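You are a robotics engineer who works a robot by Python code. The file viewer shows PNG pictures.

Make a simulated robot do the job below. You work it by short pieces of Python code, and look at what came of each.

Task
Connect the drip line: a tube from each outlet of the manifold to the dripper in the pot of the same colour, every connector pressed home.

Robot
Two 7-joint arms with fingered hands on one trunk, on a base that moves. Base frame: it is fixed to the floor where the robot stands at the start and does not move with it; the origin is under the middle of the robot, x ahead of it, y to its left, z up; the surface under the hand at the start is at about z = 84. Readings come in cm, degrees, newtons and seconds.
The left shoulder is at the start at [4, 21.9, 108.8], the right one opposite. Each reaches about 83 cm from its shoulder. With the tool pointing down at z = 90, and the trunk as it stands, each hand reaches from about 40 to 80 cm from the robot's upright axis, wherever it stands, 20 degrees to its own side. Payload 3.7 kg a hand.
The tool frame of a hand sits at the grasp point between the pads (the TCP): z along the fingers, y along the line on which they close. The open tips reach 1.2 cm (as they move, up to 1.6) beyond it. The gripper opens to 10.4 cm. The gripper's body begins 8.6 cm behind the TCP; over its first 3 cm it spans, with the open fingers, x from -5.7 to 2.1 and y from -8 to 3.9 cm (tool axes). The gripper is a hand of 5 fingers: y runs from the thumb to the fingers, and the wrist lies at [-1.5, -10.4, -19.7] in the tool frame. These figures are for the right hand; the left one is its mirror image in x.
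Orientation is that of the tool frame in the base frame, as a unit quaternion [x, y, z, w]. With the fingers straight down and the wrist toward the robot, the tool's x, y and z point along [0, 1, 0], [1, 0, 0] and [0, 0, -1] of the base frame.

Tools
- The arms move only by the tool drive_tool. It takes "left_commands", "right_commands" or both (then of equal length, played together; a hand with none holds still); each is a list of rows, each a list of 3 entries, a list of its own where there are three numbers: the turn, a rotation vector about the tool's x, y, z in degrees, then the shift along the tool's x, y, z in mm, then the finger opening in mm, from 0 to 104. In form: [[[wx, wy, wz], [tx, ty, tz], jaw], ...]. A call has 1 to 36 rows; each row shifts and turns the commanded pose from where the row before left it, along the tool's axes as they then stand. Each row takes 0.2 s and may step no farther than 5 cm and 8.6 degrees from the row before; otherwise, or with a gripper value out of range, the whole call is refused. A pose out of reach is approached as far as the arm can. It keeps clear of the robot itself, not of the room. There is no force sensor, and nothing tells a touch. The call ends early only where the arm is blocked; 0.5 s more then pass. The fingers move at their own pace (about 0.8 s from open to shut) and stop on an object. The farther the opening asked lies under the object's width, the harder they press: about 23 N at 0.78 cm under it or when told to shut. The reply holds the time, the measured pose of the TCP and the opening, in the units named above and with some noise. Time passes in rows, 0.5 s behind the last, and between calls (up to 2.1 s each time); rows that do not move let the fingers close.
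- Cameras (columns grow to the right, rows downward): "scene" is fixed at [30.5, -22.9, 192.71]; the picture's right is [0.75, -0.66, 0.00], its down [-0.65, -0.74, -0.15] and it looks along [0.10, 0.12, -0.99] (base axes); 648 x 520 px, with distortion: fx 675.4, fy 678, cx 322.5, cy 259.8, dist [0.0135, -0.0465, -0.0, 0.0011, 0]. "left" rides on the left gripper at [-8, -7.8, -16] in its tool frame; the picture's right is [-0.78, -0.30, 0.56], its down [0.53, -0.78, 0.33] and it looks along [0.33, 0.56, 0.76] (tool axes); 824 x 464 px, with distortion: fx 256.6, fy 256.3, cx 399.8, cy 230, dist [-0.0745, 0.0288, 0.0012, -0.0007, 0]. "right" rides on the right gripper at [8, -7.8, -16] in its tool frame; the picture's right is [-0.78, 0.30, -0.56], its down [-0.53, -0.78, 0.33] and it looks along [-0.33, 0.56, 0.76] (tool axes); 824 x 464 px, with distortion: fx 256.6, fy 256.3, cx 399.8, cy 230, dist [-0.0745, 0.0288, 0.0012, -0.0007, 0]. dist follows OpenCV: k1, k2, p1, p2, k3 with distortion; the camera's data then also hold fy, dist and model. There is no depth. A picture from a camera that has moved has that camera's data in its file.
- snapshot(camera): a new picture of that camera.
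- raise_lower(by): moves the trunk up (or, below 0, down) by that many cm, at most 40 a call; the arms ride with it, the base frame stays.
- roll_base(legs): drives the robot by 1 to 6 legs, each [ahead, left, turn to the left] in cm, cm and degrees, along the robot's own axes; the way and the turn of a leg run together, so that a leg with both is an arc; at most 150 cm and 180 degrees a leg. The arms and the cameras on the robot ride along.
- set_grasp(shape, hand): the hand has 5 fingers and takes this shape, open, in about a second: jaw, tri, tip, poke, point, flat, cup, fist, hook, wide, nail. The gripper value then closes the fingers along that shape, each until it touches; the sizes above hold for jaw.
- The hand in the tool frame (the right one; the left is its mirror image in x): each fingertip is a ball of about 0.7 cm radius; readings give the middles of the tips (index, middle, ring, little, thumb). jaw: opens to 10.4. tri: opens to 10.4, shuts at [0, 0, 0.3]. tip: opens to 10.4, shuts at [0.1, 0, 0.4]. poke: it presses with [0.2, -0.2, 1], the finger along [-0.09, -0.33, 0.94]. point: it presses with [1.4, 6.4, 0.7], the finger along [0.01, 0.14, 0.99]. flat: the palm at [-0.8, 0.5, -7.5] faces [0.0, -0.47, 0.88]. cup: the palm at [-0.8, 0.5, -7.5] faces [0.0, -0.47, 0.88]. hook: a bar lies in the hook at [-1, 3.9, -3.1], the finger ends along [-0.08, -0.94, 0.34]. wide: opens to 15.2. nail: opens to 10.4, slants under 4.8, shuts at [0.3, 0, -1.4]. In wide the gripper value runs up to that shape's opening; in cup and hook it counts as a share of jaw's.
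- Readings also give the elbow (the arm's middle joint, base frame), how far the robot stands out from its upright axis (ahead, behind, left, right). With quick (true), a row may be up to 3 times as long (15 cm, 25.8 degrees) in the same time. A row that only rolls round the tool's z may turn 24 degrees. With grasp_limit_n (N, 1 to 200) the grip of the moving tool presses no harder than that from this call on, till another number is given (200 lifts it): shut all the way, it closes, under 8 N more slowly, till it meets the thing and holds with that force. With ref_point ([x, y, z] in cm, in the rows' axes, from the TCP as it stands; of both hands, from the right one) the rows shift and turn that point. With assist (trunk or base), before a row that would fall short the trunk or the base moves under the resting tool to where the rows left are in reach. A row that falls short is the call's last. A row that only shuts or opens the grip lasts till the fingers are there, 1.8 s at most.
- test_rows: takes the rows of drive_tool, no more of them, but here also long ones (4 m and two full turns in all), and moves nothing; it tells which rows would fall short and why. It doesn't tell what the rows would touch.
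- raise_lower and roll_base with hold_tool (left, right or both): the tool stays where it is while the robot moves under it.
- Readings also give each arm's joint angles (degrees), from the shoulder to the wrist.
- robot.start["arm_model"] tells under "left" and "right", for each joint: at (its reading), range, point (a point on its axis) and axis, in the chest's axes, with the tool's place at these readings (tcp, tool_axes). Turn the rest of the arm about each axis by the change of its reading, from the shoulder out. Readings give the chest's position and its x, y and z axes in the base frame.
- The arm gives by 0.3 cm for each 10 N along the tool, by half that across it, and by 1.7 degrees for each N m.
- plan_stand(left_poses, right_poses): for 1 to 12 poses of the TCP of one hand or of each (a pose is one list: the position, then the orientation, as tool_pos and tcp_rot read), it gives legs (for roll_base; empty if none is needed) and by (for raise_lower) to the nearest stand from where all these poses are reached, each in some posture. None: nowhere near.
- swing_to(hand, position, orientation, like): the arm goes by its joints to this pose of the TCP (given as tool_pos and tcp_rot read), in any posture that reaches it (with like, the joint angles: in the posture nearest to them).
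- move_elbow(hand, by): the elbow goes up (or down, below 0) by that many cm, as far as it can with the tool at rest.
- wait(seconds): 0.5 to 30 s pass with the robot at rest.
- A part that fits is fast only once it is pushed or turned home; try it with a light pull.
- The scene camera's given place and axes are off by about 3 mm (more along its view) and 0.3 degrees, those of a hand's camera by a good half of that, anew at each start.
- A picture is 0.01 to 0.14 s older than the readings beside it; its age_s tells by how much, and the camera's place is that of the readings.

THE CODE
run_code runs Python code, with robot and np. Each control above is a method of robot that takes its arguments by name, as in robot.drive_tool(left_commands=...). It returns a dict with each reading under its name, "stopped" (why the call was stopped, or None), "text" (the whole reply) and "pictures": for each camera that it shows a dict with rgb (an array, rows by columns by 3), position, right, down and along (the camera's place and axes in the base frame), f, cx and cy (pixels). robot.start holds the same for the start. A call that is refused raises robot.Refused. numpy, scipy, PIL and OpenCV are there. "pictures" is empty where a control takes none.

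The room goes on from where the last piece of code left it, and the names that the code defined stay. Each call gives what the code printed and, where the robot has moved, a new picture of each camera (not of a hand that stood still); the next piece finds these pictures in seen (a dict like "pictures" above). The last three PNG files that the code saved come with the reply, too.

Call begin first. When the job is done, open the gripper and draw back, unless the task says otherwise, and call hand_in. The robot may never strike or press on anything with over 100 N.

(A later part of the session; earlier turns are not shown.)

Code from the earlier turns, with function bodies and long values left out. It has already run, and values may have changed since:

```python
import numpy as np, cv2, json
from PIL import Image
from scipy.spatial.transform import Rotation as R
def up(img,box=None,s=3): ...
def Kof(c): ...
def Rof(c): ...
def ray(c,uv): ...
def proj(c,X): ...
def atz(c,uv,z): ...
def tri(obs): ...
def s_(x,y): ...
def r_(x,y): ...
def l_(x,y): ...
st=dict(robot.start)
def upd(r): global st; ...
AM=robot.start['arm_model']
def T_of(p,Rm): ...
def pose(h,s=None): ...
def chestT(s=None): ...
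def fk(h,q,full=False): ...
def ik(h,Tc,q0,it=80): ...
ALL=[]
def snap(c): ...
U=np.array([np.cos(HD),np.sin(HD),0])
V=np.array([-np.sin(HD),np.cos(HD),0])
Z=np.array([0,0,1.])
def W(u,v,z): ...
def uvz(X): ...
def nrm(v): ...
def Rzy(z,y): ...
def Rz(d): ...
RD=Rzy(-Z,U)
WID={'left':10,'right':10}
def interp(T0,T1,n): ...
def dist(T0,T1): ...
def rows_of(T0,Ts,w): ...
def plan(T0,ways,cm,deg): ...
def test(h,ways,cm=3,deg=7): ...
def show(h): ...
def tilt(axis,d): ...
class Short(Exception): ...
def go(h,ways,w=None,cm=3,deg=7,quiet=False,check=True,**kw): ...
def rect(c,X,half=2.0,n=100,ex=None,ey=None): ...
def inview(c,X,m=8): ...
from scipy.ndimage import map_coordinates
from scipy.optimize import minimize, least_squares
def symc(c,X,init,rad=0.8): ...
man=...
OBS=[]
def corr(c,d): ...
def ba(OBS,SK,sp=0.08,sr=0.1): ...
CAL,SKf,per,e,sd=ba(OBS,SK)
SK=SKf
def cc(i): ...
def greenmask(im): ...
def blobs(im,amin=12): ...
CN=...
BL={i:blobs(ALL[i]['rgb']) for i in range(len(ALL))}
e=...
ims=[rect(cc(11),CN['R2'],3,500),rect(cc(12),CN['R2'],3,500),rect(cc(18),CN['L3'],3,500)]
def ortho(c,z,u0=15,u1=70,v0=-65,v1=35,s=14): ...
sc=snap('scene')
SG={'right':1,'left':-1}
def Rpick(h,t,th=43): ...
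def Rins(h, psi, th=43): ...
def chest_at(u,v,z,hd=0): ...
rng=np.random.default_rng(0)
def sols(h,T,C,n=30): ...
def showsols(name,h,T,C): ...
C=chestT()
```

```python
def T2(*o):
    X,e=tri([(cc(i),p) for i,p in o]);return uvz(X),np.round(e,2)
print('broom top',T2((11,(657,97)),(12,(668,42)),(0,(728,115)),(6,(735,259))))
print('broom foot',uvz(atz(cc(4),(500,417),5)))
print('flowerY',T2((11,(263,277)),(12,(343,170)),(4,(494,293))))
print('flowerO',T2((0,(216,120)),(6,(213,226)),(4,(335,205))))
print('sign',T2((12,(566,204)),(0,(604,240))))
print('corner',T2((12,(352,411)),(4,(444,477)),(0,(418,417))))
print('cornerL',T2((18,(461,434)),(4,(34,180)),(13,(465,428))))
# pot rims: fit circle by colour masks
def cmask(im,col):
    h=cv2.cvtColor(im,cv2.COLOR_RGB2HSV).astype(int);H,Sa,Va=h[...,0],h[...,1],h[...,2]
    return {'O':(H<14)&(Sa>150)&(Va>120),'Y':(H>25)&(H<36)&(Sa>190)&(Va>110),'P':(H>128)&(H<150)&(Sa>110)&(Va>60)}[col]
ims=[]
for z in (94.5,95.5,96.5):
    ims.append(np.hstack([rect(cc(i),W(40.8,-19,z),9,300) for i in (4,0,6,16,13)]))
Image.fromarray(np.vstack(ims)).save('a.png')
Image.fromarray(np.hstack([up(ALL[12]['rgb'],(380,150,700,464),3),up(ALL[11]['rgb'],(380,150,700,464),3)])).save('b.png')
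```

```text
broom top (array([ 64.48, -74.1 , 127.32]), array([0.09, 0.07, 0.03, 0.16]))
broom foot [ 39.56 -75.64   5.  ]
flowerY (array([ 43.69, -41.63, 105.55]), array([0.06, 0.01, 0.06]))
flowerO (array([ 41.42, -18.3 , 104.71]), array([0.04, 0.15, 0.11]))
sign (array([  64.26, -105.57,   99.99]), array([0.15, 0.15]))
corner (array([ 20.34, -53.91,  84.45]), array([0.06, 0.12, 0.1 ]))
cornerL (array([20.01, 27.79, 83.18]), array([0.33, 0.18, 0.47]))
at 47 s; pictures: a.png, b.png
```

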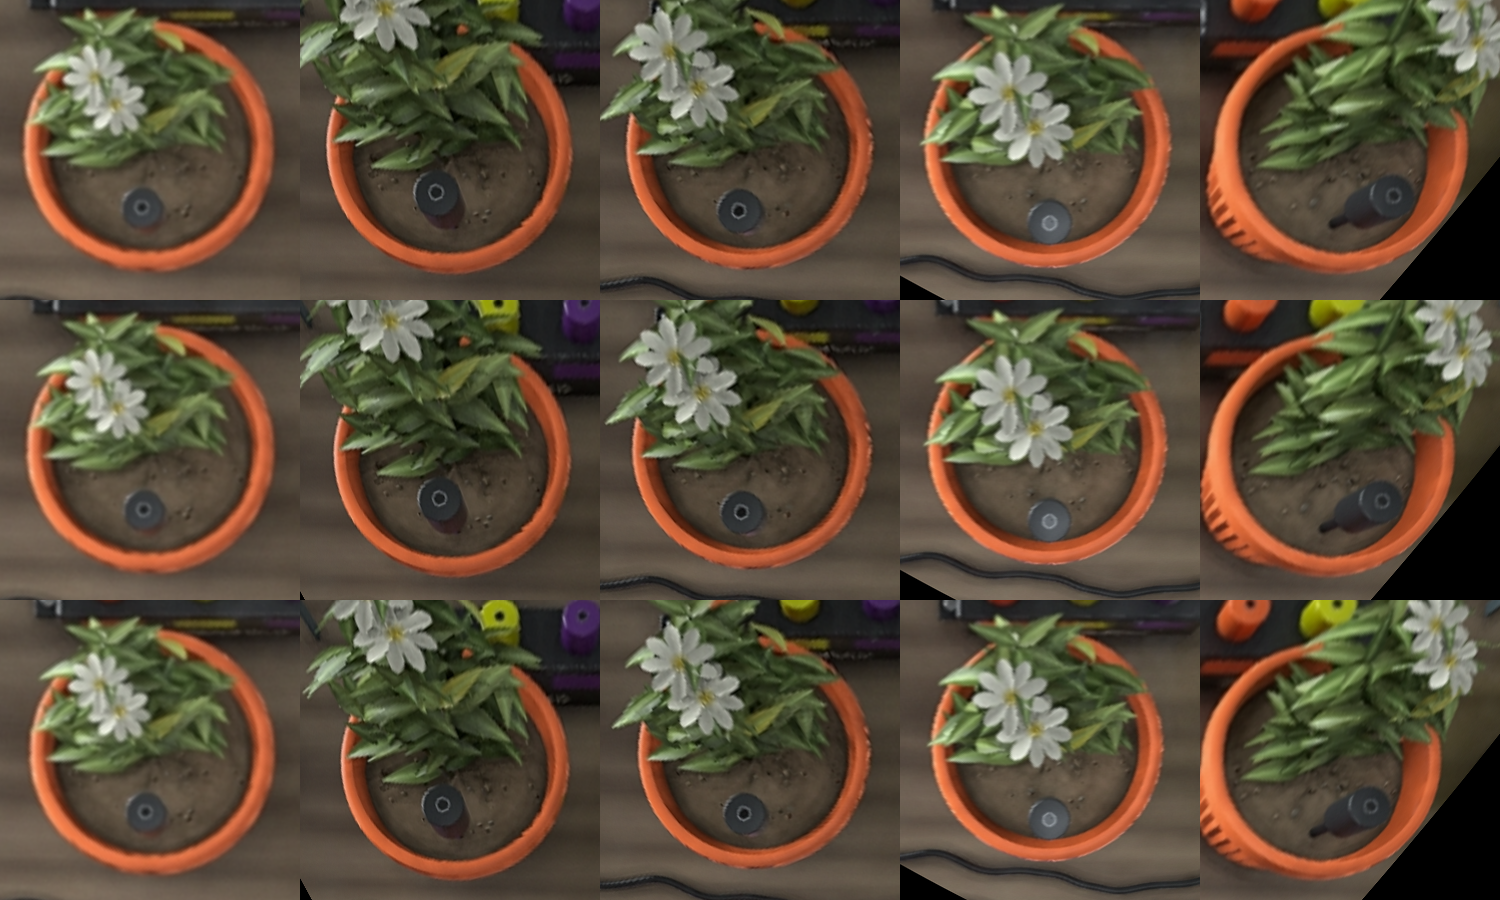

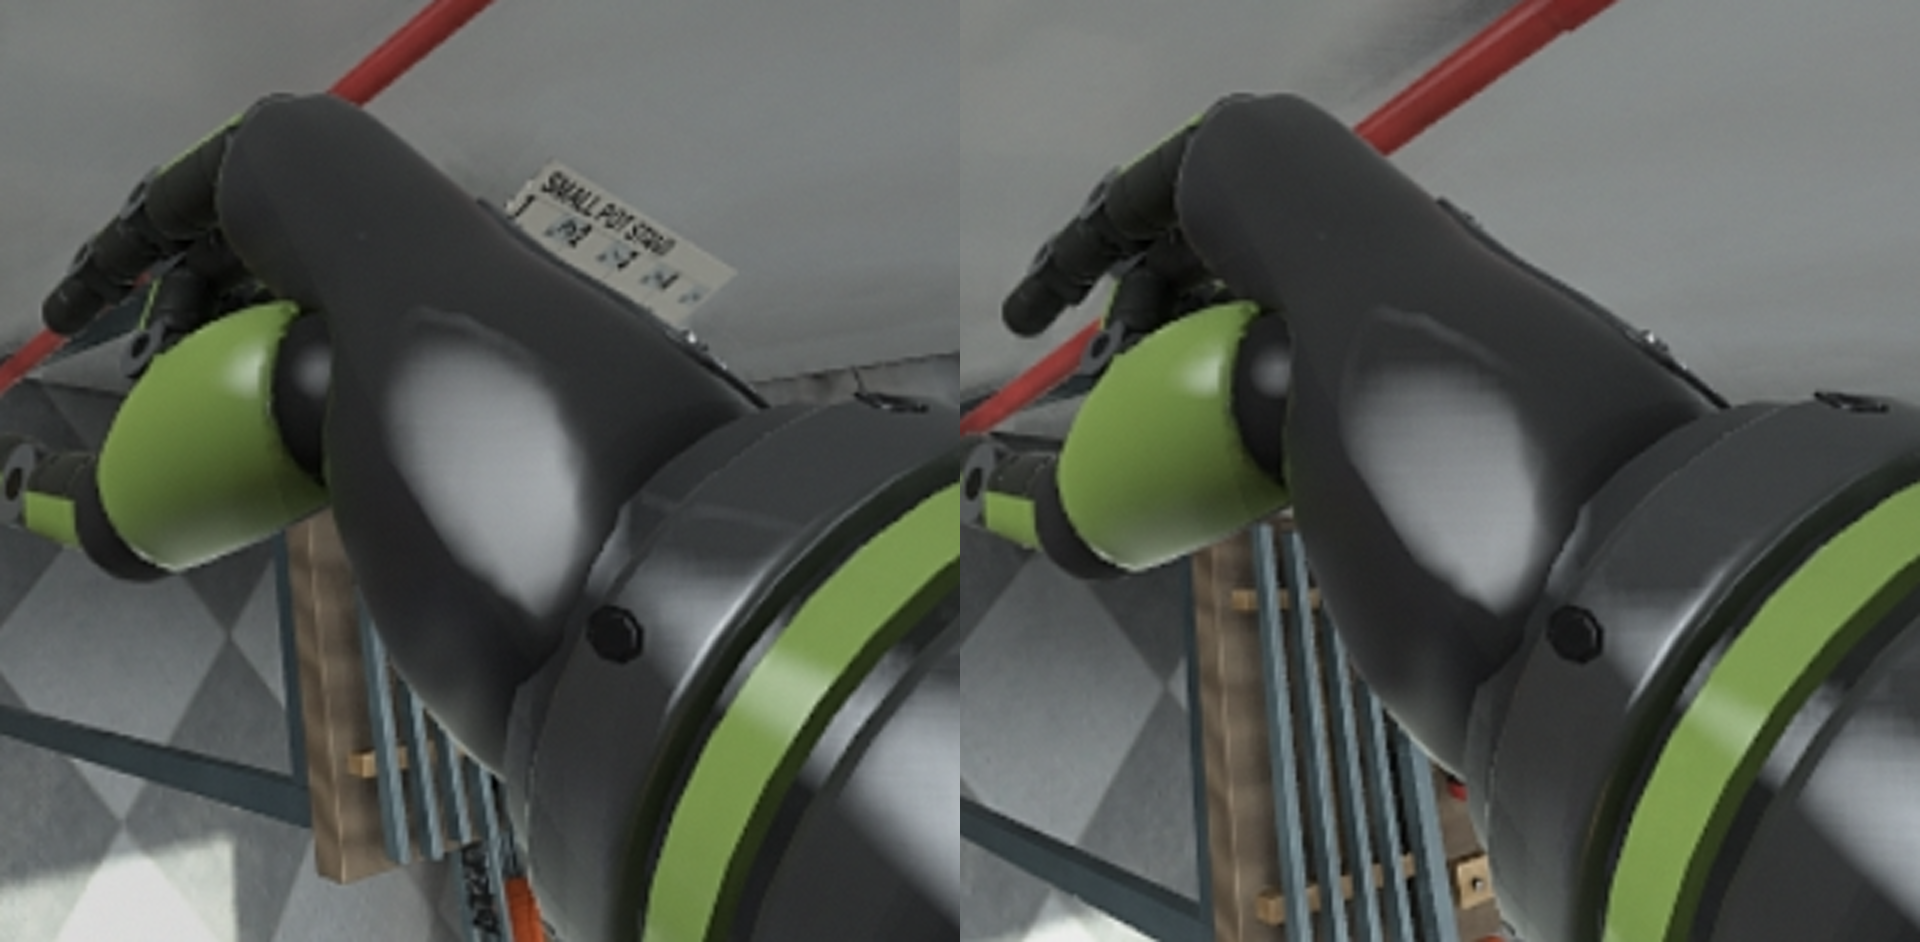

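```python
def qpath(h,ways):
    C=chestT();q=np.array(st[h+'_joint angles']);out=[]
    for T in plan(pose(h),ways,3,7):
        q,ok=ik(h,np.linalg.inv(C)@T,q);out.append(q)
    return np.array(out)
T=T_of(W(32,-32,116),Rins('right',-10,60))
print(qpath('right',[T])[-1])
go('right',[T_of(W(32,-44,116),Rz(-20)@RD),T])
```

```text
[ 107.38   92.93  -95.99  117.88  -64.25   36.45 -131.94]
err 0.12 cm 0.32 deg [ 0.03  0.11 -0.02] right uvz [ 32.03 -31.89 115.98] w 2.92 q [103.1, 92.7, -90.7, 117.7, -63.8, 37.2, -131.5] elb [ -8.24 -58.18 118.85]
at 50 s; pictures: scene, right
```

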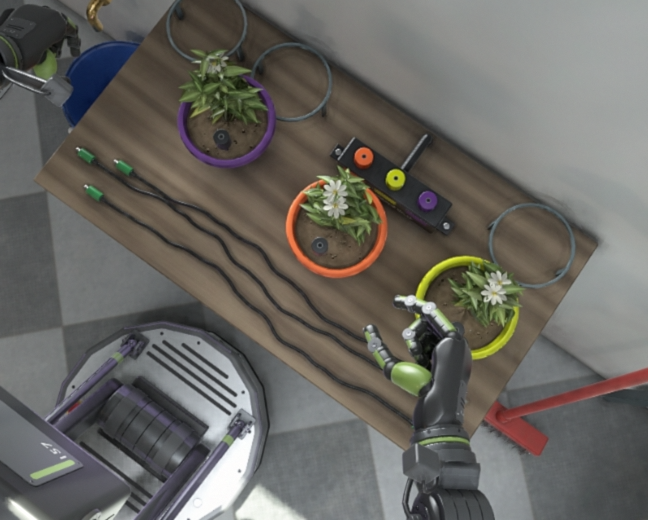

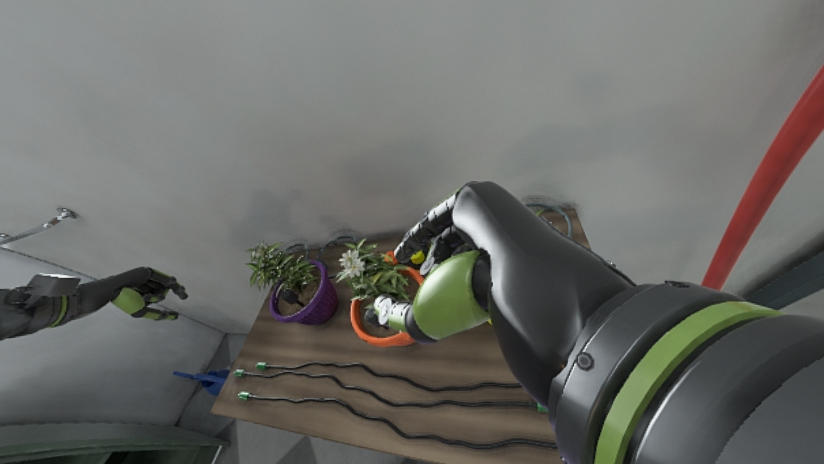

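```python
T=T_of(W(30,-32,118),Rins('right',-30,55))
C=chestT();q0=np.array(st['right_joint angles'])
q1,ok=ik('right',np.linalg.inv(C)@T,[60,75,-50,118,80,-40,60]);print(q1,ok)
pp=np.array([uvz((C@fk('right',q0+(q1-q0)*s))[:3,3]) for s in np.linspace(0,1,11)]);print(pp)
def swing(h,T,like):
    r=upd(robot.swing_to(hand=h,position=T[:3,3].tolist(),orientation=R.from_matrix(T[:3,:3]).as_quat().tolist(),like=[float(x) for x in like]));show(h);return r
if pp[:,2].min()>111: swing('right',T,q1)
```

```text
[ 62.5   98.29 -42.37 134.07  79.   -44.35  98.5 ] True
[[ 31.87 -31.89 116.17]
 [ 32.02 -29.96 122.68]
 [ 32.75 -30.7  128.24]
 [ 33.97 -33.17 131.68]
 [ 35.31 -36.05 132.51]
 [ 36.29 -38.19 131.09]
 [ 36.51 -38.91 128.27]
 [ 35.82 -38.18 125.07]
 [ 34.35 -36.4  122.21]
 [ 32.35 -34.19 119.92]
 [ 30.   -32.   118.  ]]
right uvz [ 29.99 -31.97 118.07] w 2.92 q [68.9, 97.9, -48.8, 134.5, 78.2, -45.1, 98.7] elb [-10.91 -58.01 121.53]
at 55 s; pictures: scene, right
```

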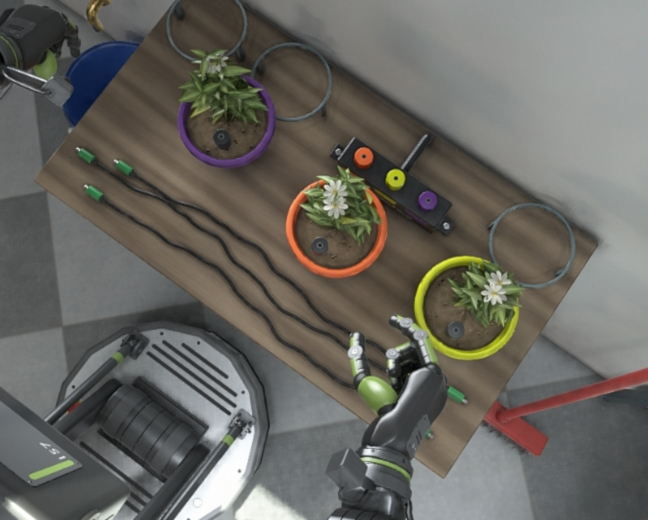

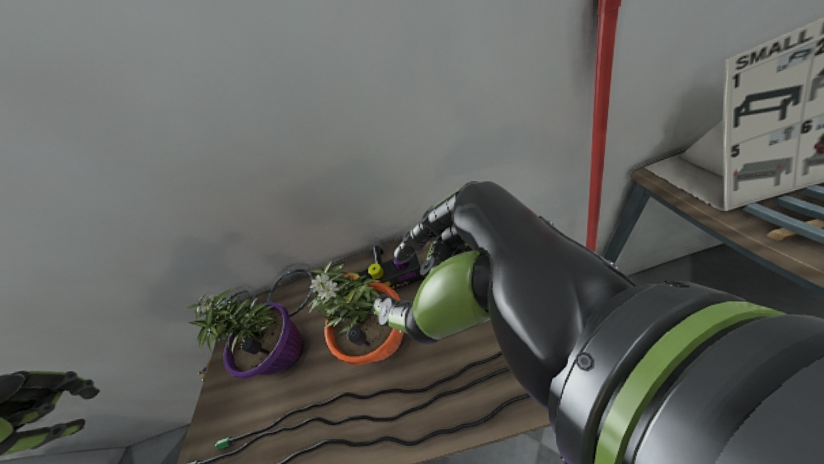

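```python
go('right',T_of(W(30,-14,110),Rins('right',-10,45)),w=15)
go('left',[T_of(W(36,20,110),RD),T_of(W(38,4,110),RD)])
a=snap('left')
X=pose('right')[:3,3]
def crop(c,X,half=60,s=5):
    u,v=proj(c,X);M=np.array([[s,0,s*(half-u)],[0,s,s*(half-v)]]);return cv2.warpAffine(c['rgb'],M,(int(2*half*s),)*2,flags=cv2.INTER_CUBIC)
def persp(c,X,half=3.,n=600,upv=Z):
    # virtual camera looking straight at X, 'up' upright; scale: half cm at X
    d=nrm(X-c['position']);ex=nrm(np.cross(d,upv));ey=np.cross(d,ex)
    return rect(c,X,half,n,ex,ey)
b=snap('scene')
Image.fromarray(np.hstack([persp(cc(a),X,8,800,U),persp(cc(b),X,16,800,U)])).save('a.png')
```

```text
err 0.14 cm 0.41 deg [ 0.11 -0.06  0.07] right uvz [ 30.11 -14.06 110.07] w 1.26 q [68.9, 61.2, -56.6, 137.5, 57.2, -64.4, 102.4] elb [  7.11 -53.27 114.08]
err 0.29 cm 0.35 deg [ 0.15 -0.25  0.03] left uvz [ 38.15   3.75 110.03] w 2.79 q [104.7, 32.7, -88.0, 106.8, 69.2, -86.1, 74.5] elb [ 18.1   32.81 126.39]
at 60 s; pictures: scene, right, left, a.png
```

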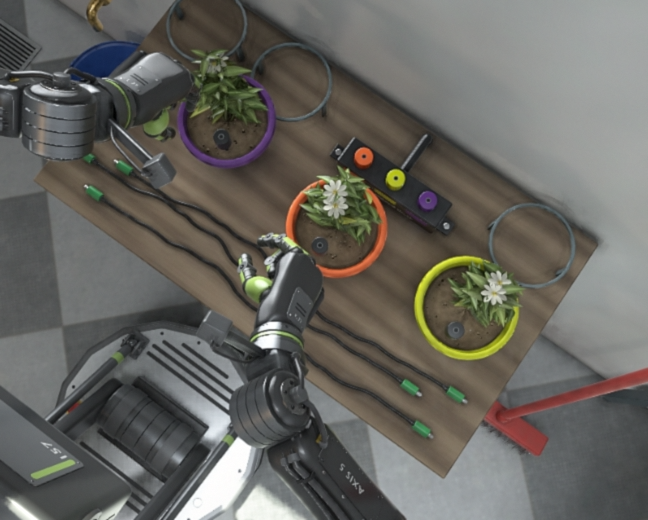

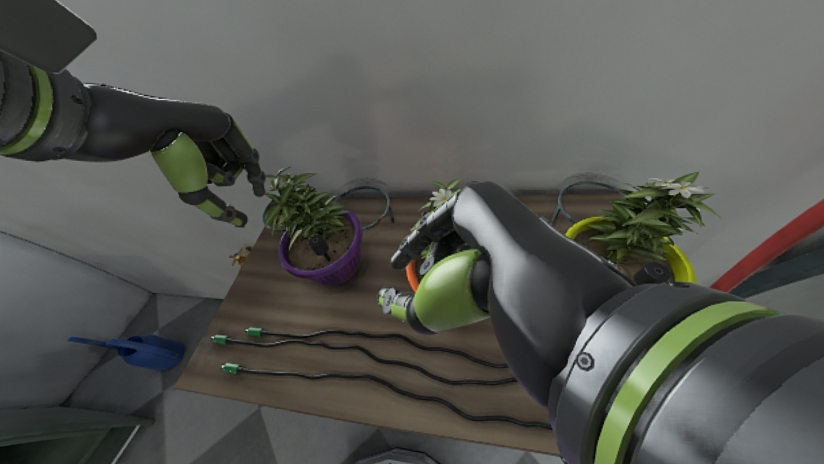

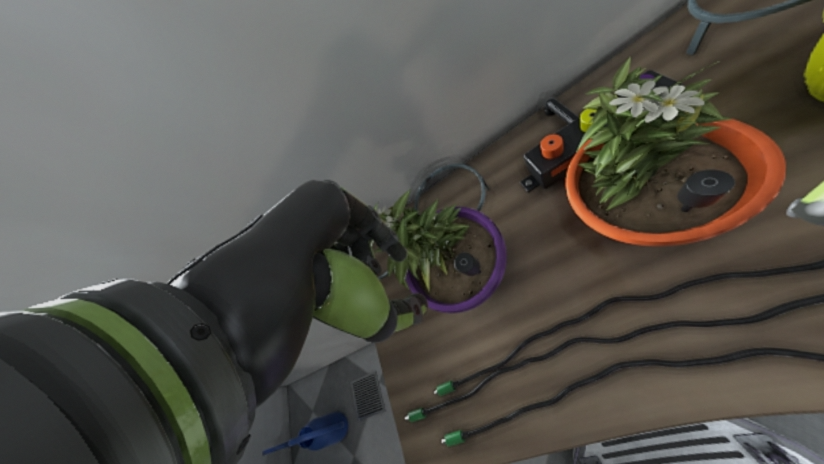

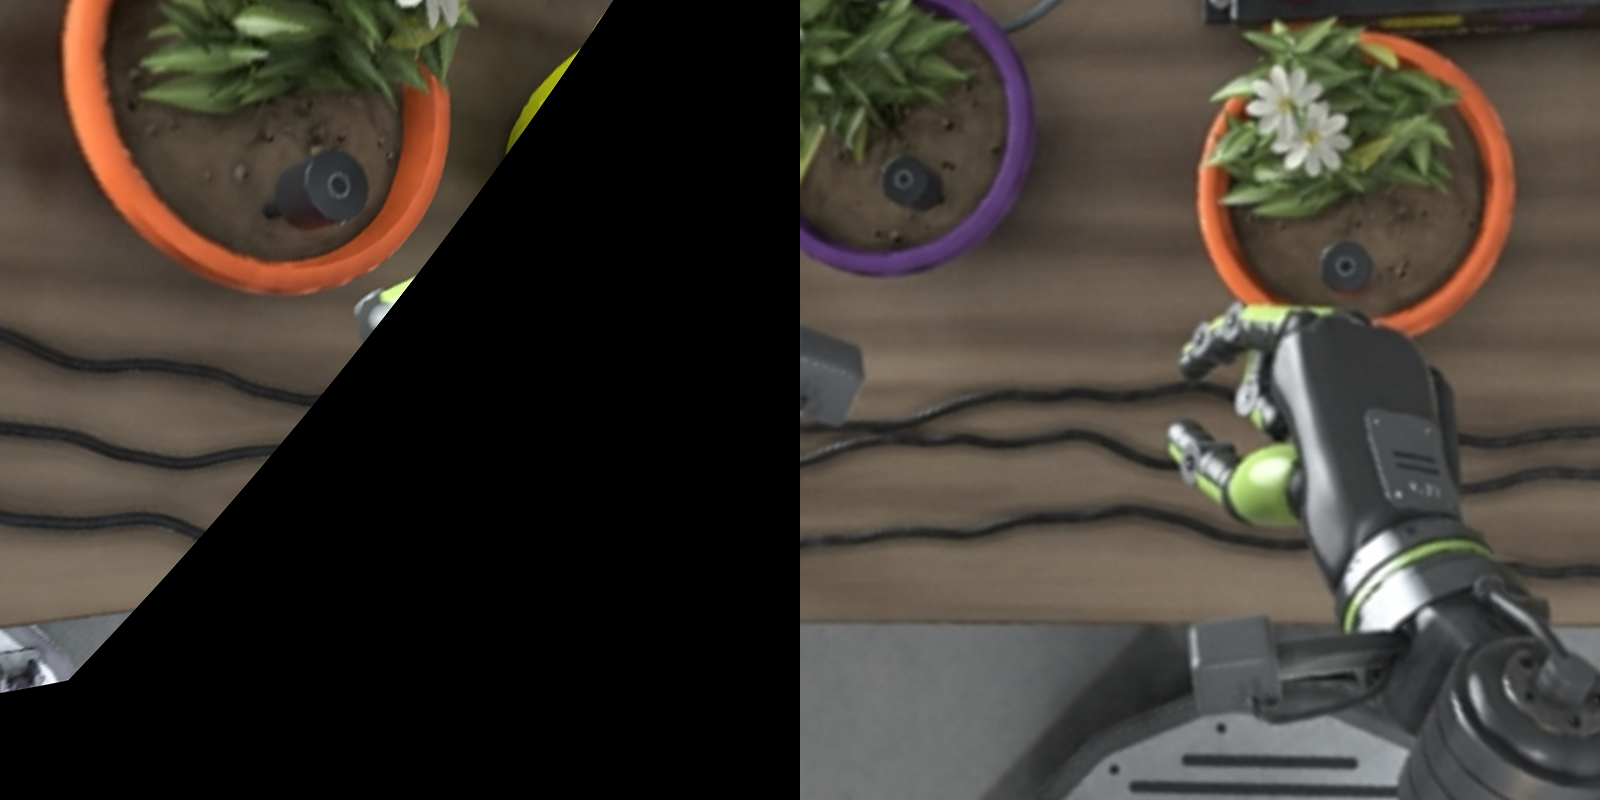

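```python
b=snap('right')
Image.fromarray(persp(cc(b),pose('left')[:3,3]+5*Z,11,900)).save('a.png')
for cu,cz in [(-12.5,118.5),(-18,118.5),(-22,118.5),(-18,108)]:
    C=chest_at(cu,-10,cz);print(cu,cz)
    for h,k,t in (('right','R2',-V),('left','Lb',V),('right','R3',-V),('left','L3',V)):
        s=[x for x in sols(h,T_of(CN[k],Rpick(h,t)),C,25) if x[0][5]<0]
        s.sort(key=lambda x:x[1][2])
        for x in (s[0],s[-1]): print('  ',k,x[0].round(0),x[1].round(0))
```

```text
-12.5 118.5
   R2 [  2.  17. -19. 123. -34. -92.  -2.] [ -6. -41.  88.]
   R2 [  93.   39. -137.  123.   28.  -98.   85.] [ 17. -51. 119.]
   Lb [ -3. -16.   4. 123. -45. -68. -31.] [-8.  4. 88.]
   Lb [ 100.   34. -146.  123.   32.  -93.   92.] [ 18.  29. 121.]
   R3 [-11.  16.  -6. 130. -31. -83.  -9.] [-12. -40.  88.]
   R3 [  96.   49. -146.  130.   18.  -96.   87.] [ 13. -55. 119.]
   L3 [ -9.   0. -17. 128. -50. -85. -12.] [-11.  11.  87.]
   L3 [  95.   26. -142.  128.   37. -103.  101.] [ 20.  25. 120.]
-18 118.5
   R2 [ 10.  13. -17. 112. -34. -87.  -5.] [ -7. -38.  88.]
   R2 [  80.   44. -116.  112.   22.  -96.   67.] [  9. -53. 114.]
   Lb [  7.   3.  -8. 113. -39. -81. -15.] [-8. 13. 87.]
   Lb [ 102.   31. -146.  113.   36.  -85.   88.] [ 13.  27. 123.]
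   R3 [ -1.   4.   1. 120. -34. -76. -21.] [-13. -34.  87.]
   R3 [  94.   49. -137.  120.   21.  -91.   78.] [  8. -55. 118.]
   L3 [  2.   1. -16. 119. -46. -86. -11.] [-11.  12.  87.]
   L3 [ 101.   22. -146.  119.   42.  -92.   97.] [ 16.  23. 122.]
-22 118.5
   R2 [ 14.   2.  -9. 103. -39. -79. -13.] [ -8. -33.  88.]
   R2 [  90.   37. -128.  103.   30.  -87.   72.] [  8. -50. 117.]
   Lb [ 15.  10. -14. 104. -34. -83.  -8.] [-8. 17. 89.]
   Lb [ 102.   28. -146.  104.   39.  -79.   84.] [ 10.  26. 123.]
   R3 [  8. -15.  15. 112. -40. -63. -37.] [-12. -24.  88.]
   R3 [ 100.   41. -144.  112.   28.  -83.   81.] [  6. -52. 121.]
   L3 [  9.   1. -16. 111. -44. -85. -10.] [-12.  12.  87.]
   L3 [ 102.   20. -146.  111.   43.  -86.   93.] [ 12.  22. 123.]
-18 108
   R2 [ 18.  -3.  -5. 121. -41. -94. -31.] [ -2. -30.  79.]
   R2 [-62. 146.  36. 121.  46. -86.  79.] [ 10. -49. 120.]
   Lb [  22.   14.  -16.  122.  -29. -104.  -18.] [-1. 19. 80.]
   Lb [ 120.   34. -146.  122.   47.  -84.   79.] [ 10.  29. 120.]
   R3 [ 15. -19.  15. 130. -40. -80. -54.] [ -4. -22.  79.]
   R3 [ 119.   50. -145.  130.   35.  -89.   73.] [  5. -55. 117.]
   L3 [  14.   -3.  -16.  128.  -47. -101.  -27.] [-5. 10. 78.]
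   L3 [ 101.   39. -121.  128.   42. -107.   75.] [ 11.  31. 112.]
at 60 s; pictures: a.png
```

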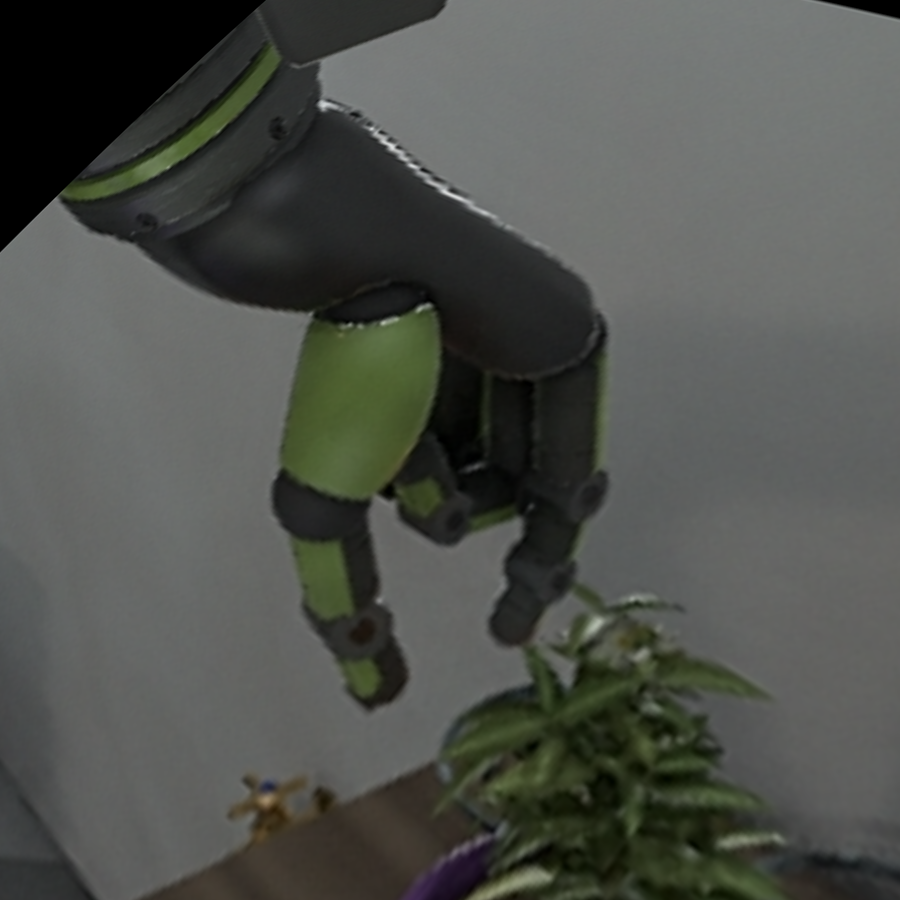

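```python
go('left',T_of(W(33,14,112),RD))
go('right',T_of(W(32,-30,112),Rins('right',-10,30)))
upd(robot.roll_base(legs=[[-4,-5.5,0]]));print(uvz(st['chest position']),st['robot x, y, heading'])
PAD=np.array([0,0,0.35])
def Tpick(h,c,t,dz=0,th=43,back=0.2):
    Rm=Rpick(h,t,th);return T_of(c-back*nrm(t)+dz*Z-Rm@PAD,Rm)
c=CN['R2'].copy();c[2]=85.15
go('right',[T_of(W(27,-42,104),RD),Tpick('right',c,-V,6)],w=26)
a=snap('right')
Image.fromarray(persp(cc(a),c,6,900,U)).save('a.png')
```

```text
err 0.25 cm 0.17 deg [-0.06 -0.04 -0.24] left uvz [ 32.94  13.96 111.76] w 2.79 q [107.7, 53.5, -85.0, 121.1, 74.7, -86.7, 67.6] elb [ 10.6   41.56 125.62]
err 0.24 cm 0.09 deg [-0.04  0.21  0.1 ] right uvz [ 31.96 -29.79 112.1 ] w 1.26 q [72.7, 78.3, -50.7, 123.6, 82.5, -67.4, 66.4] elb [ -0.93 -57.17 118.07]
[-16.84 -10.4  119.23] [-13.72, -13.87, 13.6]
err 0.32 cm 0.30 deg [-0.11  0.27 -0.12] right uvz [ 28.46 -41.06  91.27] w 2.35 q [62.1, 49.3, -84.8, 120.5, 13.4, -108.8, 48.0] elb [  6.8  -54.63 109.07]
at 68 s; pictures: scene, right, left, a.png
```

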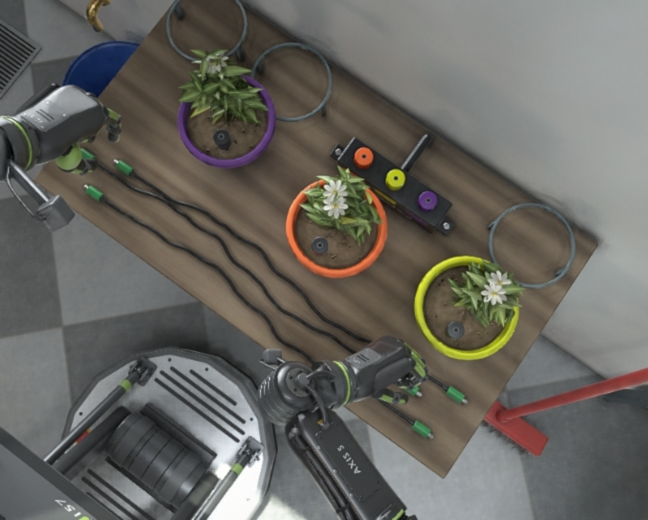

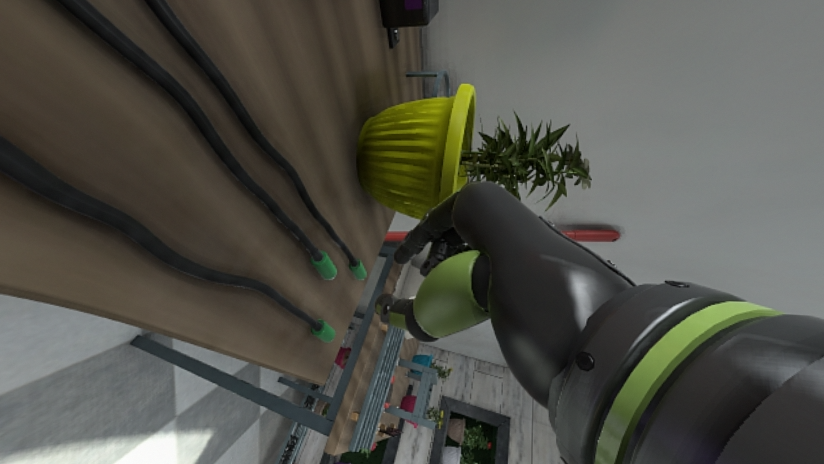

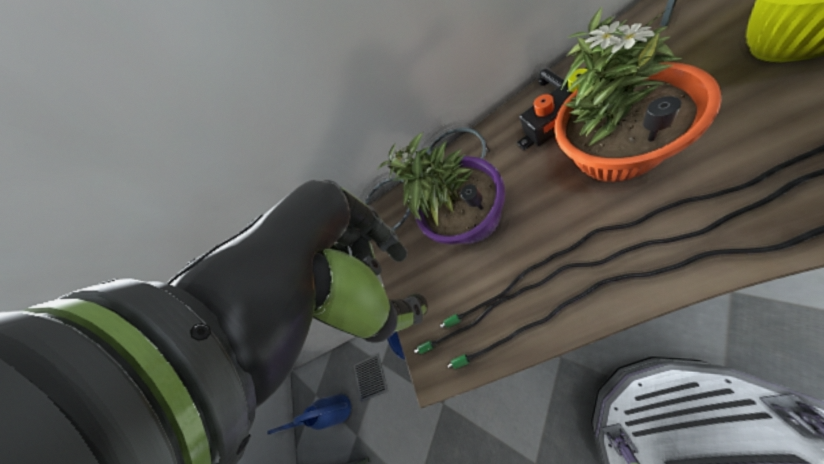

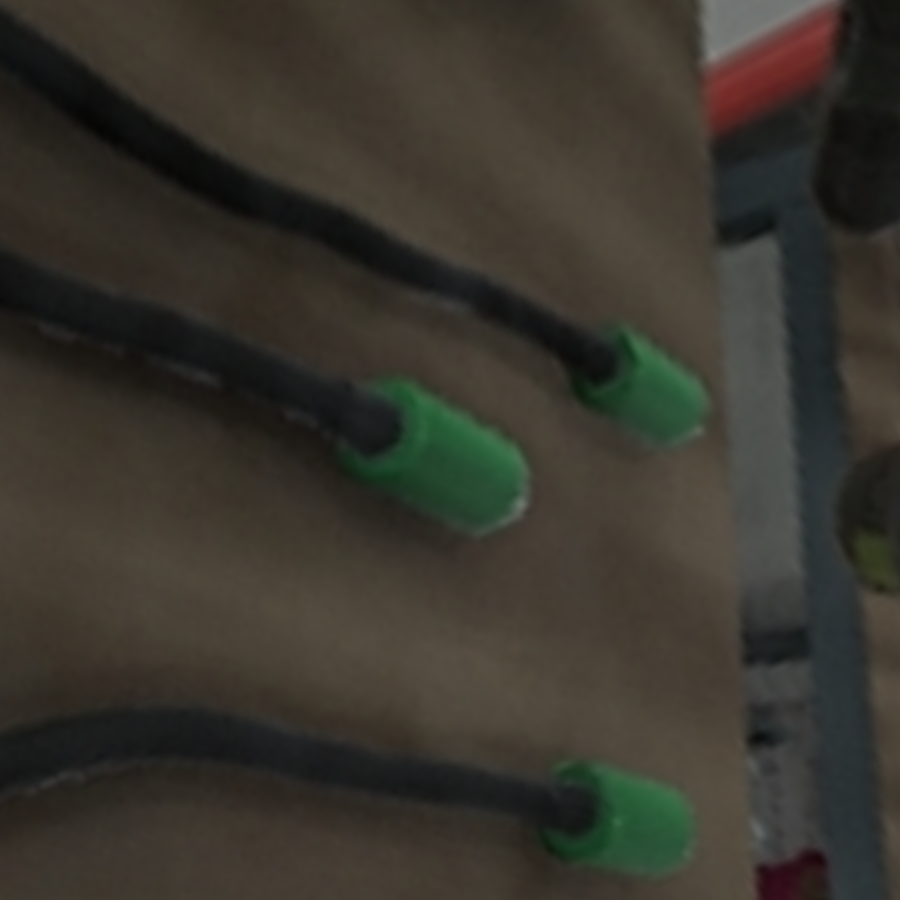

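```python
CL,CR=2.6,0.7
def vframe(c,X,upv=Z):
    d=nrm(X-c['position']);ex=np.cross(d,upv)
    if np.linalg.norm(ex)<0.2: ex=np.cross(d,U)
    ex=nrm(ex);return d,ex,np.cross(d,ex)
def toplane(c,X,Pp,fr):
    d,ex,ey=fr;Q=np.atleast_2d(Pp)-c['position'];Q=Q*((X-c['position'])@d/(Q@d))[:,None]+c['position']-X
    return np.c_[Q@ex,Q@ey]
def circ(p,a,r,n=48):
    e1=nrm(np.cross(a,[0.3,0.5,0.81]));e2=np.cross(a,e1);t=np.linspace(0,2*np.pi,n,endpoint=False)
    return p+r*(np.cos(t)[:,None]*e1+np.sin(t)[:,None]*e2)
def gcontour(c,X,half=3.0,n=300,near=1.2):
    fr=vframe(c,X);im=rect(c,X,half,n,fr[1],fr[2]).astype(float)
    g=im[...,1]-np.maximum(im[...,0],im[...,2]*0.9)
    g=cv2.GaussianBlur(g,(0,0),1)
    core=greenmask(im.astype(np.uint8))&(g>12)
    nl,lab,stats,cen=cv2.connectedComponentsWithStats(core.astype(np.uint8))
    yy,xx=np.mgrid[:n,:n];rr=np.hypot(xx-n/2,yy-n/2)*2*half/n
    keep=[j for j in range(1,nl) if stats[j,4]>150 and rr[lab==j].min()<near]
    if not keep: return None
    core=np.isin(lab,keep);k=int(0.22*n/(2*half))*2+1
    loc=cv2.dilate(g*core,cv2.getStructuringElement(cv2.MORPH_ELLIPSE,(2*k+1,2*k+1)))
    m=(g>0.45*loc)&(cv2.dilate(core.astype(np.uint8),np.ones((k,k),np.uint8))>0)&(g>6)
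    cs,_=cv2.findContours(m.astype(np.uint8),cv2.RETR_EXTERNAL,cv2.CHAIN_APPROX_NONE)
    pts=np.vstack([x[:,0] for x in cs if len(x)>20]).astype(np.float32);hull=cv2.convexHull(pts)
    dd=np.array([cv2.pointPolygonTest(hull,(float(x),float(y)),True) for x,y in pts])
    pts=pts[dd<0.05*n/(2*half)][::2]
    return dict(c=c,X=X,fr=fr,pts=(pts-(n-1)/2)*2*half/n)
DIRS=np.c_[np.cos(np.linspace(0,2*np.pi,180,endpoint=False)),np.sin(np.linspace(0,2*np.pi,180,endpoint=False))]
def sdist(o,p,a,L=None,r=None):
    L=L or CL;r=r or CR
    Q=toplane(o['c'],o['X'],np.vstack([circ(p+a*L/2,a,r),circ(p-a*L/2,a,r)]),o['fr'])
    return (o['pts']@DIRS.T-(Q@DIRS.T).max(0)).max(1)
def fitc(cams,p0,a0,prior=(0.5,0.5),free=False,flat=False):
    os_=[o for o in (gcontour(c,p0) for c in cams) if o is not None]
    e1=nrm(np.cross(a0,[0.3,0.5,0.81]));e2=np.cross(a0,e1)
    def un(x): return p0+x[:3],nrm(a0+x[3]*e1+x[4]*e2)
    def res(x):
        p,a=un(x);L,r=(CL+x[5],CR+x[6]) if free else (CL,CR)
        return np.r_[np.concatenate([sdist(o,p,a,L,r) for o in os_]),x[:3]/prior[0]*0.05,x[3:5]/prior[1]*0.05,x[5:]*0.01,[a[2]*20 if flat else 0]]
    x=np.zeros(7)
    for fs in (0.2,0.08,0.035): x=least_squares(res,x,loss='cauchy',f_scale=fs,diff_step=None).x
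    p,a=un(x);q=[round(float(np.median(abs(sdist(o,p,a)))),3) for o in os_]
    if free: print('L,r',CL+x[5],CR+x[6])
    return p,a,q
def overlay(c,p,a,X=None,half=3,n=500,extra=(),gain=1.4):
    X=p if X is None else X;fr=vframe(c,X);im=np.clip(rect(c,X,half,n,fr[1],fr[2])*float(gain),0,255).astype(np.uint8)
    def px(Pp): return (toplane(c,X,Pp,fr)*n/(2*half)+(n-1)/2)
    if p is not None:
        for Pp,col in ((np.vstack([circ(p+a*CL/2,a,CR),circ(p-a*CL/2,a,CR)]),(255,0,255)),(np.vstack([circ(p+a*CL/2,a,.3),circ(p+a*(CL/2+.7),a,.3),circ(p+a*(CL/2+.9),a,.22),[p+a*(CL/2+1.0)]]),(255,0,0))):
            cv2.polylines(im,[(cv2.convexHull(px(Pp).astype(np.float32))*16).astype(np.int32)],True,col,1,cv2.LINE_AA,4)
    for Pp in extra: cv2.polylines(im,[(px(Pp)*16).astype(np.int32)],True,(0,255,255),1,cv2.LINE_AA,4)
    return im
def save(ims,name='a.png',per_row=3):
    while len(ims)>per_row and len(ims)%per_row: ims=ims+[ims[0]*0]
    Image.fromarray(np.vstack([np.hstack(ims[i:i+per_row]) for i in range(0,len(ims),per_row)])).save(name)
cams=[cc(a),cc(11),cc(12),cc(6),cc(5)]
p,ax,q=fitc(cams,c,-V,free=True);print(uvz(p),uvz(ax),q)
save([overlay(k,p,ax) for k in cams])
```

```text
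L,r 2.5529580526928384 0.6691650194020586
[ 28.5  -41.84  84.97] [ 0.01 -1.   -0.01] [0.038, 0.034, 0.028, 0.04, 0.054]
at 68 s; pictures: a.png
```

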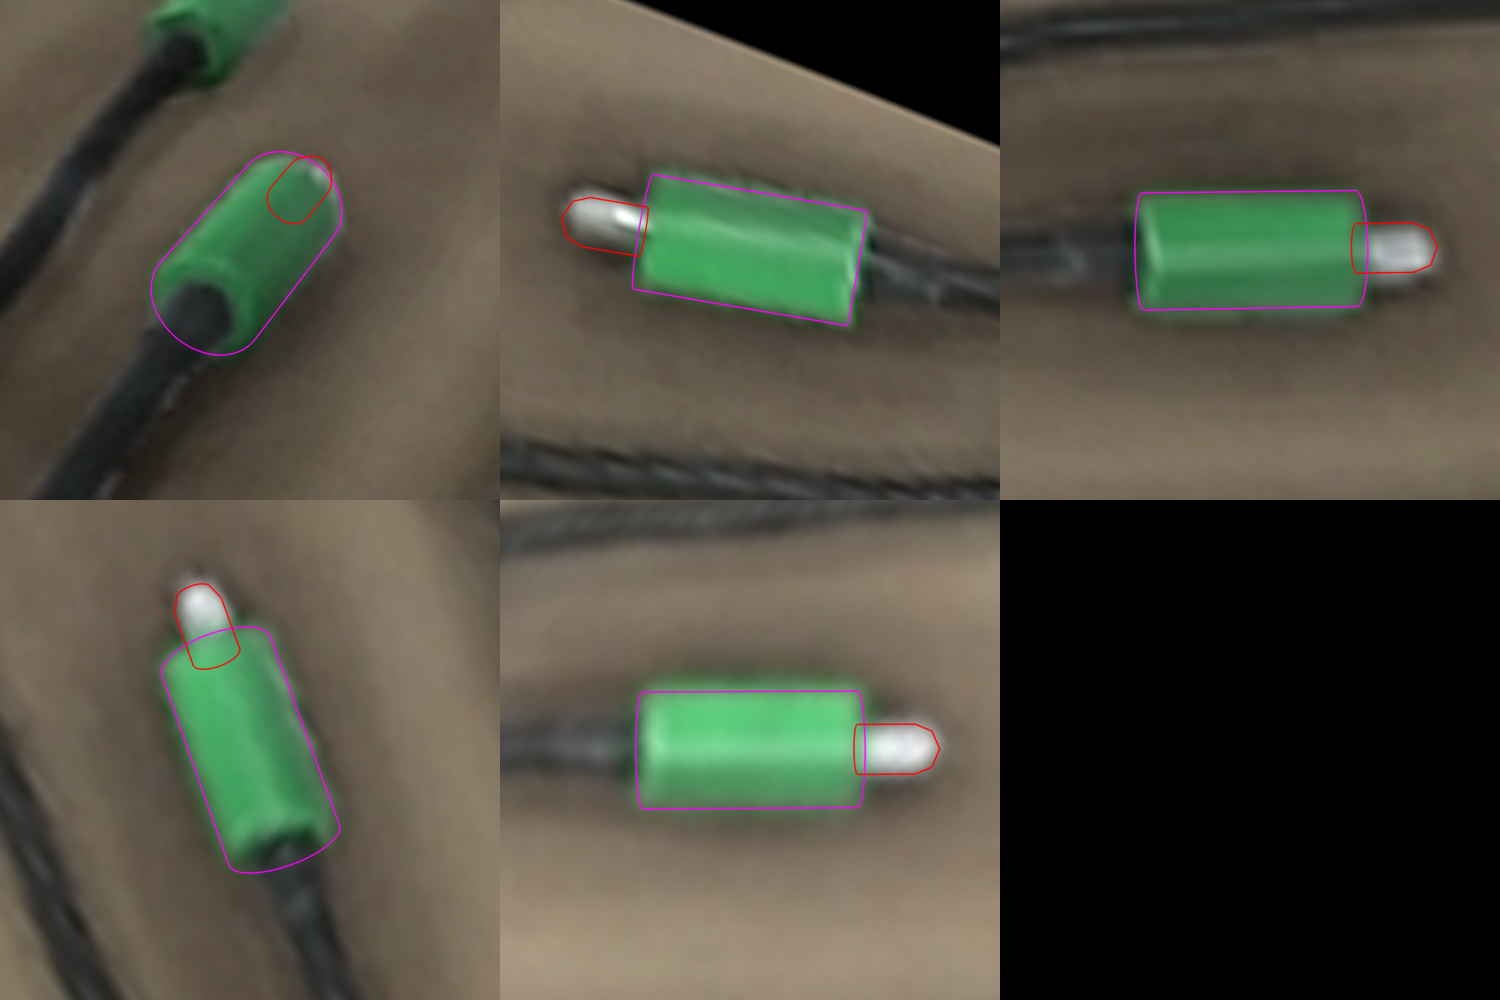

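```python
CL,CR=2.56,0.68
R2p,R2a=p,ax
def nudge(h,d,rot=None,w=None,n=1,hold=0,ref=None,**kw):
    # relative move given in base frame; rot = rotvec (deg) in base frame about ref point
    if w is not None: WID[h]=w
    T0=pose(h);T1=T0.copy()
    if rot is not None:
        Rm=R.from_rotvec(np.radians(rot)).as_matrix();c_=T0[:3,3] if ref is None else ref
        T1[:3,:3]=Rm@T0[:3,:3];T1[:3,3]=c_+Rm@(T0[:3,3]-c_)
    T1[:3,3]+=d
    dd,aa=dist(T0,T1);n=max(n,int(np.ceil(max(dd/3,aa/6))))
    rows=rows_of(T0,interp(T0,T1,n),WID[h])+[[[0,0,0],[0,0,0],float(WID[h])]]*hold
    return upd(robot.drive_tool(**{h+'_commands':rows},**kw))
np.set_printoptions(precision=3)
P_=pose('right')[:3,3].copy();tot=np.zeros(3)
for d in [(0,0,0),(.1,0,0),(.1,0,0),(-.1,0,0),(-.1,0,0),(0,.1,0),(0,-.1,0),(0,0,-1),(0,0,-1),(0,0,-1)]:
    tot+=d;nudge('right',W(*d));k=cc(snap('right'))
    pp,aa,q=fitc([k],R2p,R2a,prior=(0.15,0.01))
    print(tot,uvz(pose('right')[:3,3]-P_)-tot,'conn seen off',uvz(pp-R2p))
```

```text
[0. 0. 0.] [ 0.18  -0.023 -0.03 ] conn seen off [ 0.073 -0.207 -0.045]
[0.1 0.  0. ] [ 0.089 -0.025 -0.03 ] conn seen off [ 0.076 -0.188 -0.085]
[0.2 0.  0. ] [ 0.148 -0.136  0.1  ] conn seen off [ 0.112 -0.025 -0.029]
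[0.1 0.  0. ] [ 0.238 -0.133  0.12 ] conn seen off [ 0.124 -0.161 -0.121]
[0. 0. 0.] [ 0.05  -0.218  0.02 ] conn seen off [ 0.048 -0.126 -0.048]
[0.  0.1 0. ] [ 0.295 -0.243 -0.11 ] conn seen off [ 0.245 -0.061 -0.207]
[0. 0. 0.] [ 0.182 -0.353  0.04 ] conn seen off [-0.085 -0.186 -0.055]
[ 0.  0. -1.] [ 0.043 -0.288  0.09 ] conn seen off [ 0.044 -0.113 -0.017]
[ 0.  0. -2.] [ 0.132 -0.176  0.13 ] conn seen off [ 0.24  -0.472 -0.401]
[ 0.  0. -3.] [ 0.045 -0.155  0.   ] conn seen off [-0.001 -0.092 -0.04 ]
at 74 s; pictures: scene, right
```

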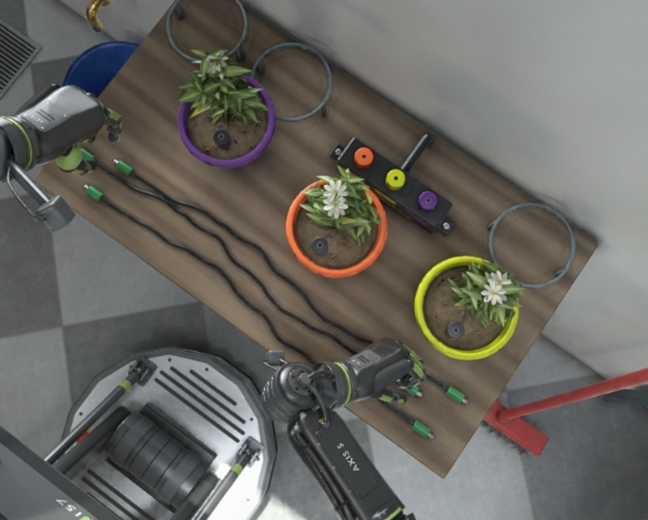

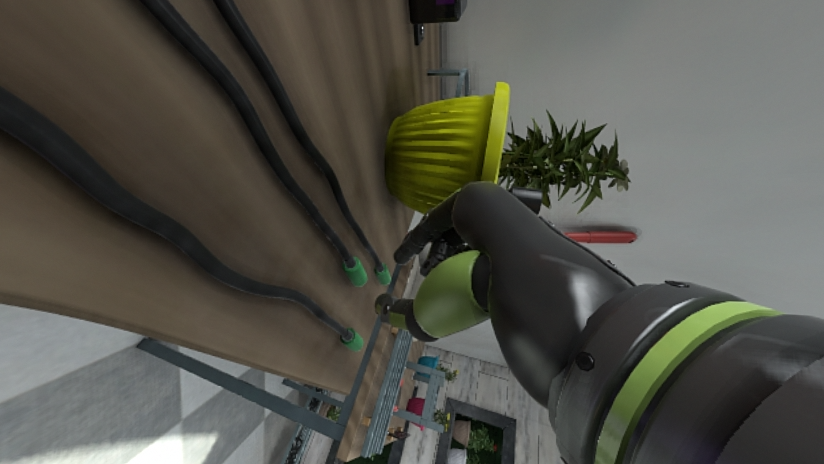

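```python
def camT(c): return T_of(c['position'],Rof(c).T)
MOUNT={}
for h in ('left','right'):
    Ms=[np.linalg.inv(pose(h,c['st']))@camT(c) for c in ALL if c['name']==h]
    ps=np.array([M[:3,3] for M in Ms]);Rs=R.from_matrix([M[:3,:3] for M in Ms]);Rm=Rs.mean()
    print(h,ps.mean(0),ps.std(0),np.degrees((Rm.inv()*Rs).as_rotvec()).std(0))
    MOUNT[h]=T_of(ps.mean(0),Rm.as_matrix())
for c in ALL[-10:]: print(np.degrees((R.from_quat(ALL[-10]['st']['right_tcp_rot']).inv()*R.from_quat(c['st']['right_tcp_rot'])).as_rotvec()),uvz(c['position']-c['st']['right_tool_pos']),uvz((chestT(c['st'])@fk('right',c['st']['right_joint angles']))[:3,3]),uvz(c['st']['chest position']))
```

```text
left [ -7.934  -7.732 -16.007] [0.08 0.05 0.1 ] [0.122 0.064 0.048]
right [  8.041  -7.886 -16.087] [0.112 0.101 0.114] [0.078 0.074 0.097]
[0. 0. 0.] [-7.797 17.144  5.29 ] [ 28.395 -41.179  91.344] [-16.628 -10.001 119.19 ]
[0. 0. 0.] [-7.797 17.144  5.3  ] [ 28.395 -41.179  91.344] [-16.628 -10.001 119.19 ]
[0. 0. 0.] [-7.842 17.34   5.11 ] [ 28.533 -41.173  91.329] [-16.628 -10.001 119.19 ]
[0. 0. 0.] [-7.842 17.34   5.1  ] [ 28.559 -41.179  91.353] [-16.628 -10.001 119.19 ]
[0. 0. 0.] [-7.622 17.359  5.19 ] [ 28.417 -41.149  91.332] [-16.628 -10.001 119.19 ]
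[0. 0. 0.] [-7.86  17.437  5.23 ] [ 28.34  -41.122  91.278] [-16.628 -10.001 119.19 ]
[0. 0. 0.] [-7.94  17.446  5.16 ] [ 28.338 -41.225  91.316] [-16.628 -10.001 119.19 ]
[0. 0. 0.] [-7.702 17.368  5.24 ] [ 28.376 -41.191  90.361] [-16.618 -10.003 119.19 ]
[0. 0. 0.] [-7.879 17.359  5.02 ] [ 28.323 -41.168  89.436] [-16.62  -10.013 119.19 ]
[0. 0. 0.] [-7.766 17.229  5.25 ] [ 28.501 -41.208  88.508] [-16.495  -9.961 118.92 ]
at 74 s; pictures: none, as the robot has not moved
```

```python
ds=np.cumsum([(0,0,0),(.1,0,0),(.1,0,0),(-.1,0,0),(-.1,0,0),(0,.1,0),(0,-.1,0),(0,0,-1),(0,0,-1),(0,0,-1)],0)
for c,d in zip(ALL[-10:],ds):
    g=[b for b in blobs(c['rgb']) if b[1]>100];g.sort(key=lambda b:-b[1])
    o,dd=ray(cc(c),g[0][0]);v=R2p-o;off=v-dd*(v@dd)
    print(uvz(c['position'])-d,np.degrees(R.from_matrix(Rof(c)@Rof(ALL[-10]).T).as_rotvec()),uvz(c['st']['right_tool_pos'])-d,g[0][0],uvz(off))
```

```text
[ 20.845 -23.943  96.53 ] [0. 0. 0.] [ 28.642 -41.087  91.24 ] [324.996 265.354] [ 0.026  0.086 -0.117]
[ 20.754 -23.945  96.54 ] [-0.003  0.001 -0.012] [ 28.552 -41.089  91.24 ] [324.622 265.643] [ 0.047  0.088 -0.106]
[ 20.768 -23.859  96.48 ] [-0.113 -0.125  0.034] [ 28.61 -41.2   91.37] [324.03  266.553] [-0.036  0.022 -0.058]
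[ 20.858 -23.857  96.49 ] [-0.118 -0.139  0.016] [ 28.7   -41.197  91.39 ] [324.093 267.579] [ 0.035  0.073 -0.091]
[ 20.89  -23.923  96.48 ] [-0.095 -0.1   -0.042] [ 28.512 -41.282  91.29 ] [324.35 266.66] [ 0.051  0.075 -0.083]
[ 20.897 -23.87   96.39 ] [-0.135 -0.119  0.042] [ 28.757 -41.307  91.16 ] [325.225 265.631] [-0.092 -0.036 -0.005]
[ 20.704 -23.971  96.47 ] [ 0.014 -0.125  0.046] [ 28.644 -41.417  91.31 ] [324.954 265.731] [ 0.182  0.147 -0.109]
[ 20.804 -23.984  96.6  ] [-0.112 -0.061  0.025] [ 28.506 -41.352  91.36 ] [333.832 267.855] [ 0.068  0.087 -0.098]
[ 20.715 -23.881  96.42 ] [-0.008 -0.155  0.043] [ 28.594 -41.24   91.4  ] [344.95  269.161] [0.061 0.005 0.04 ]
[ 20.741 -23.99   96.52 ] [-0.075 -0.044 -0.025] [ 28.507 -41.219  91.27 ] [356.099 273.237] [ 0.145  0.103 -0.087]
at 74 s; pictures: none, as the robot has not moved
```

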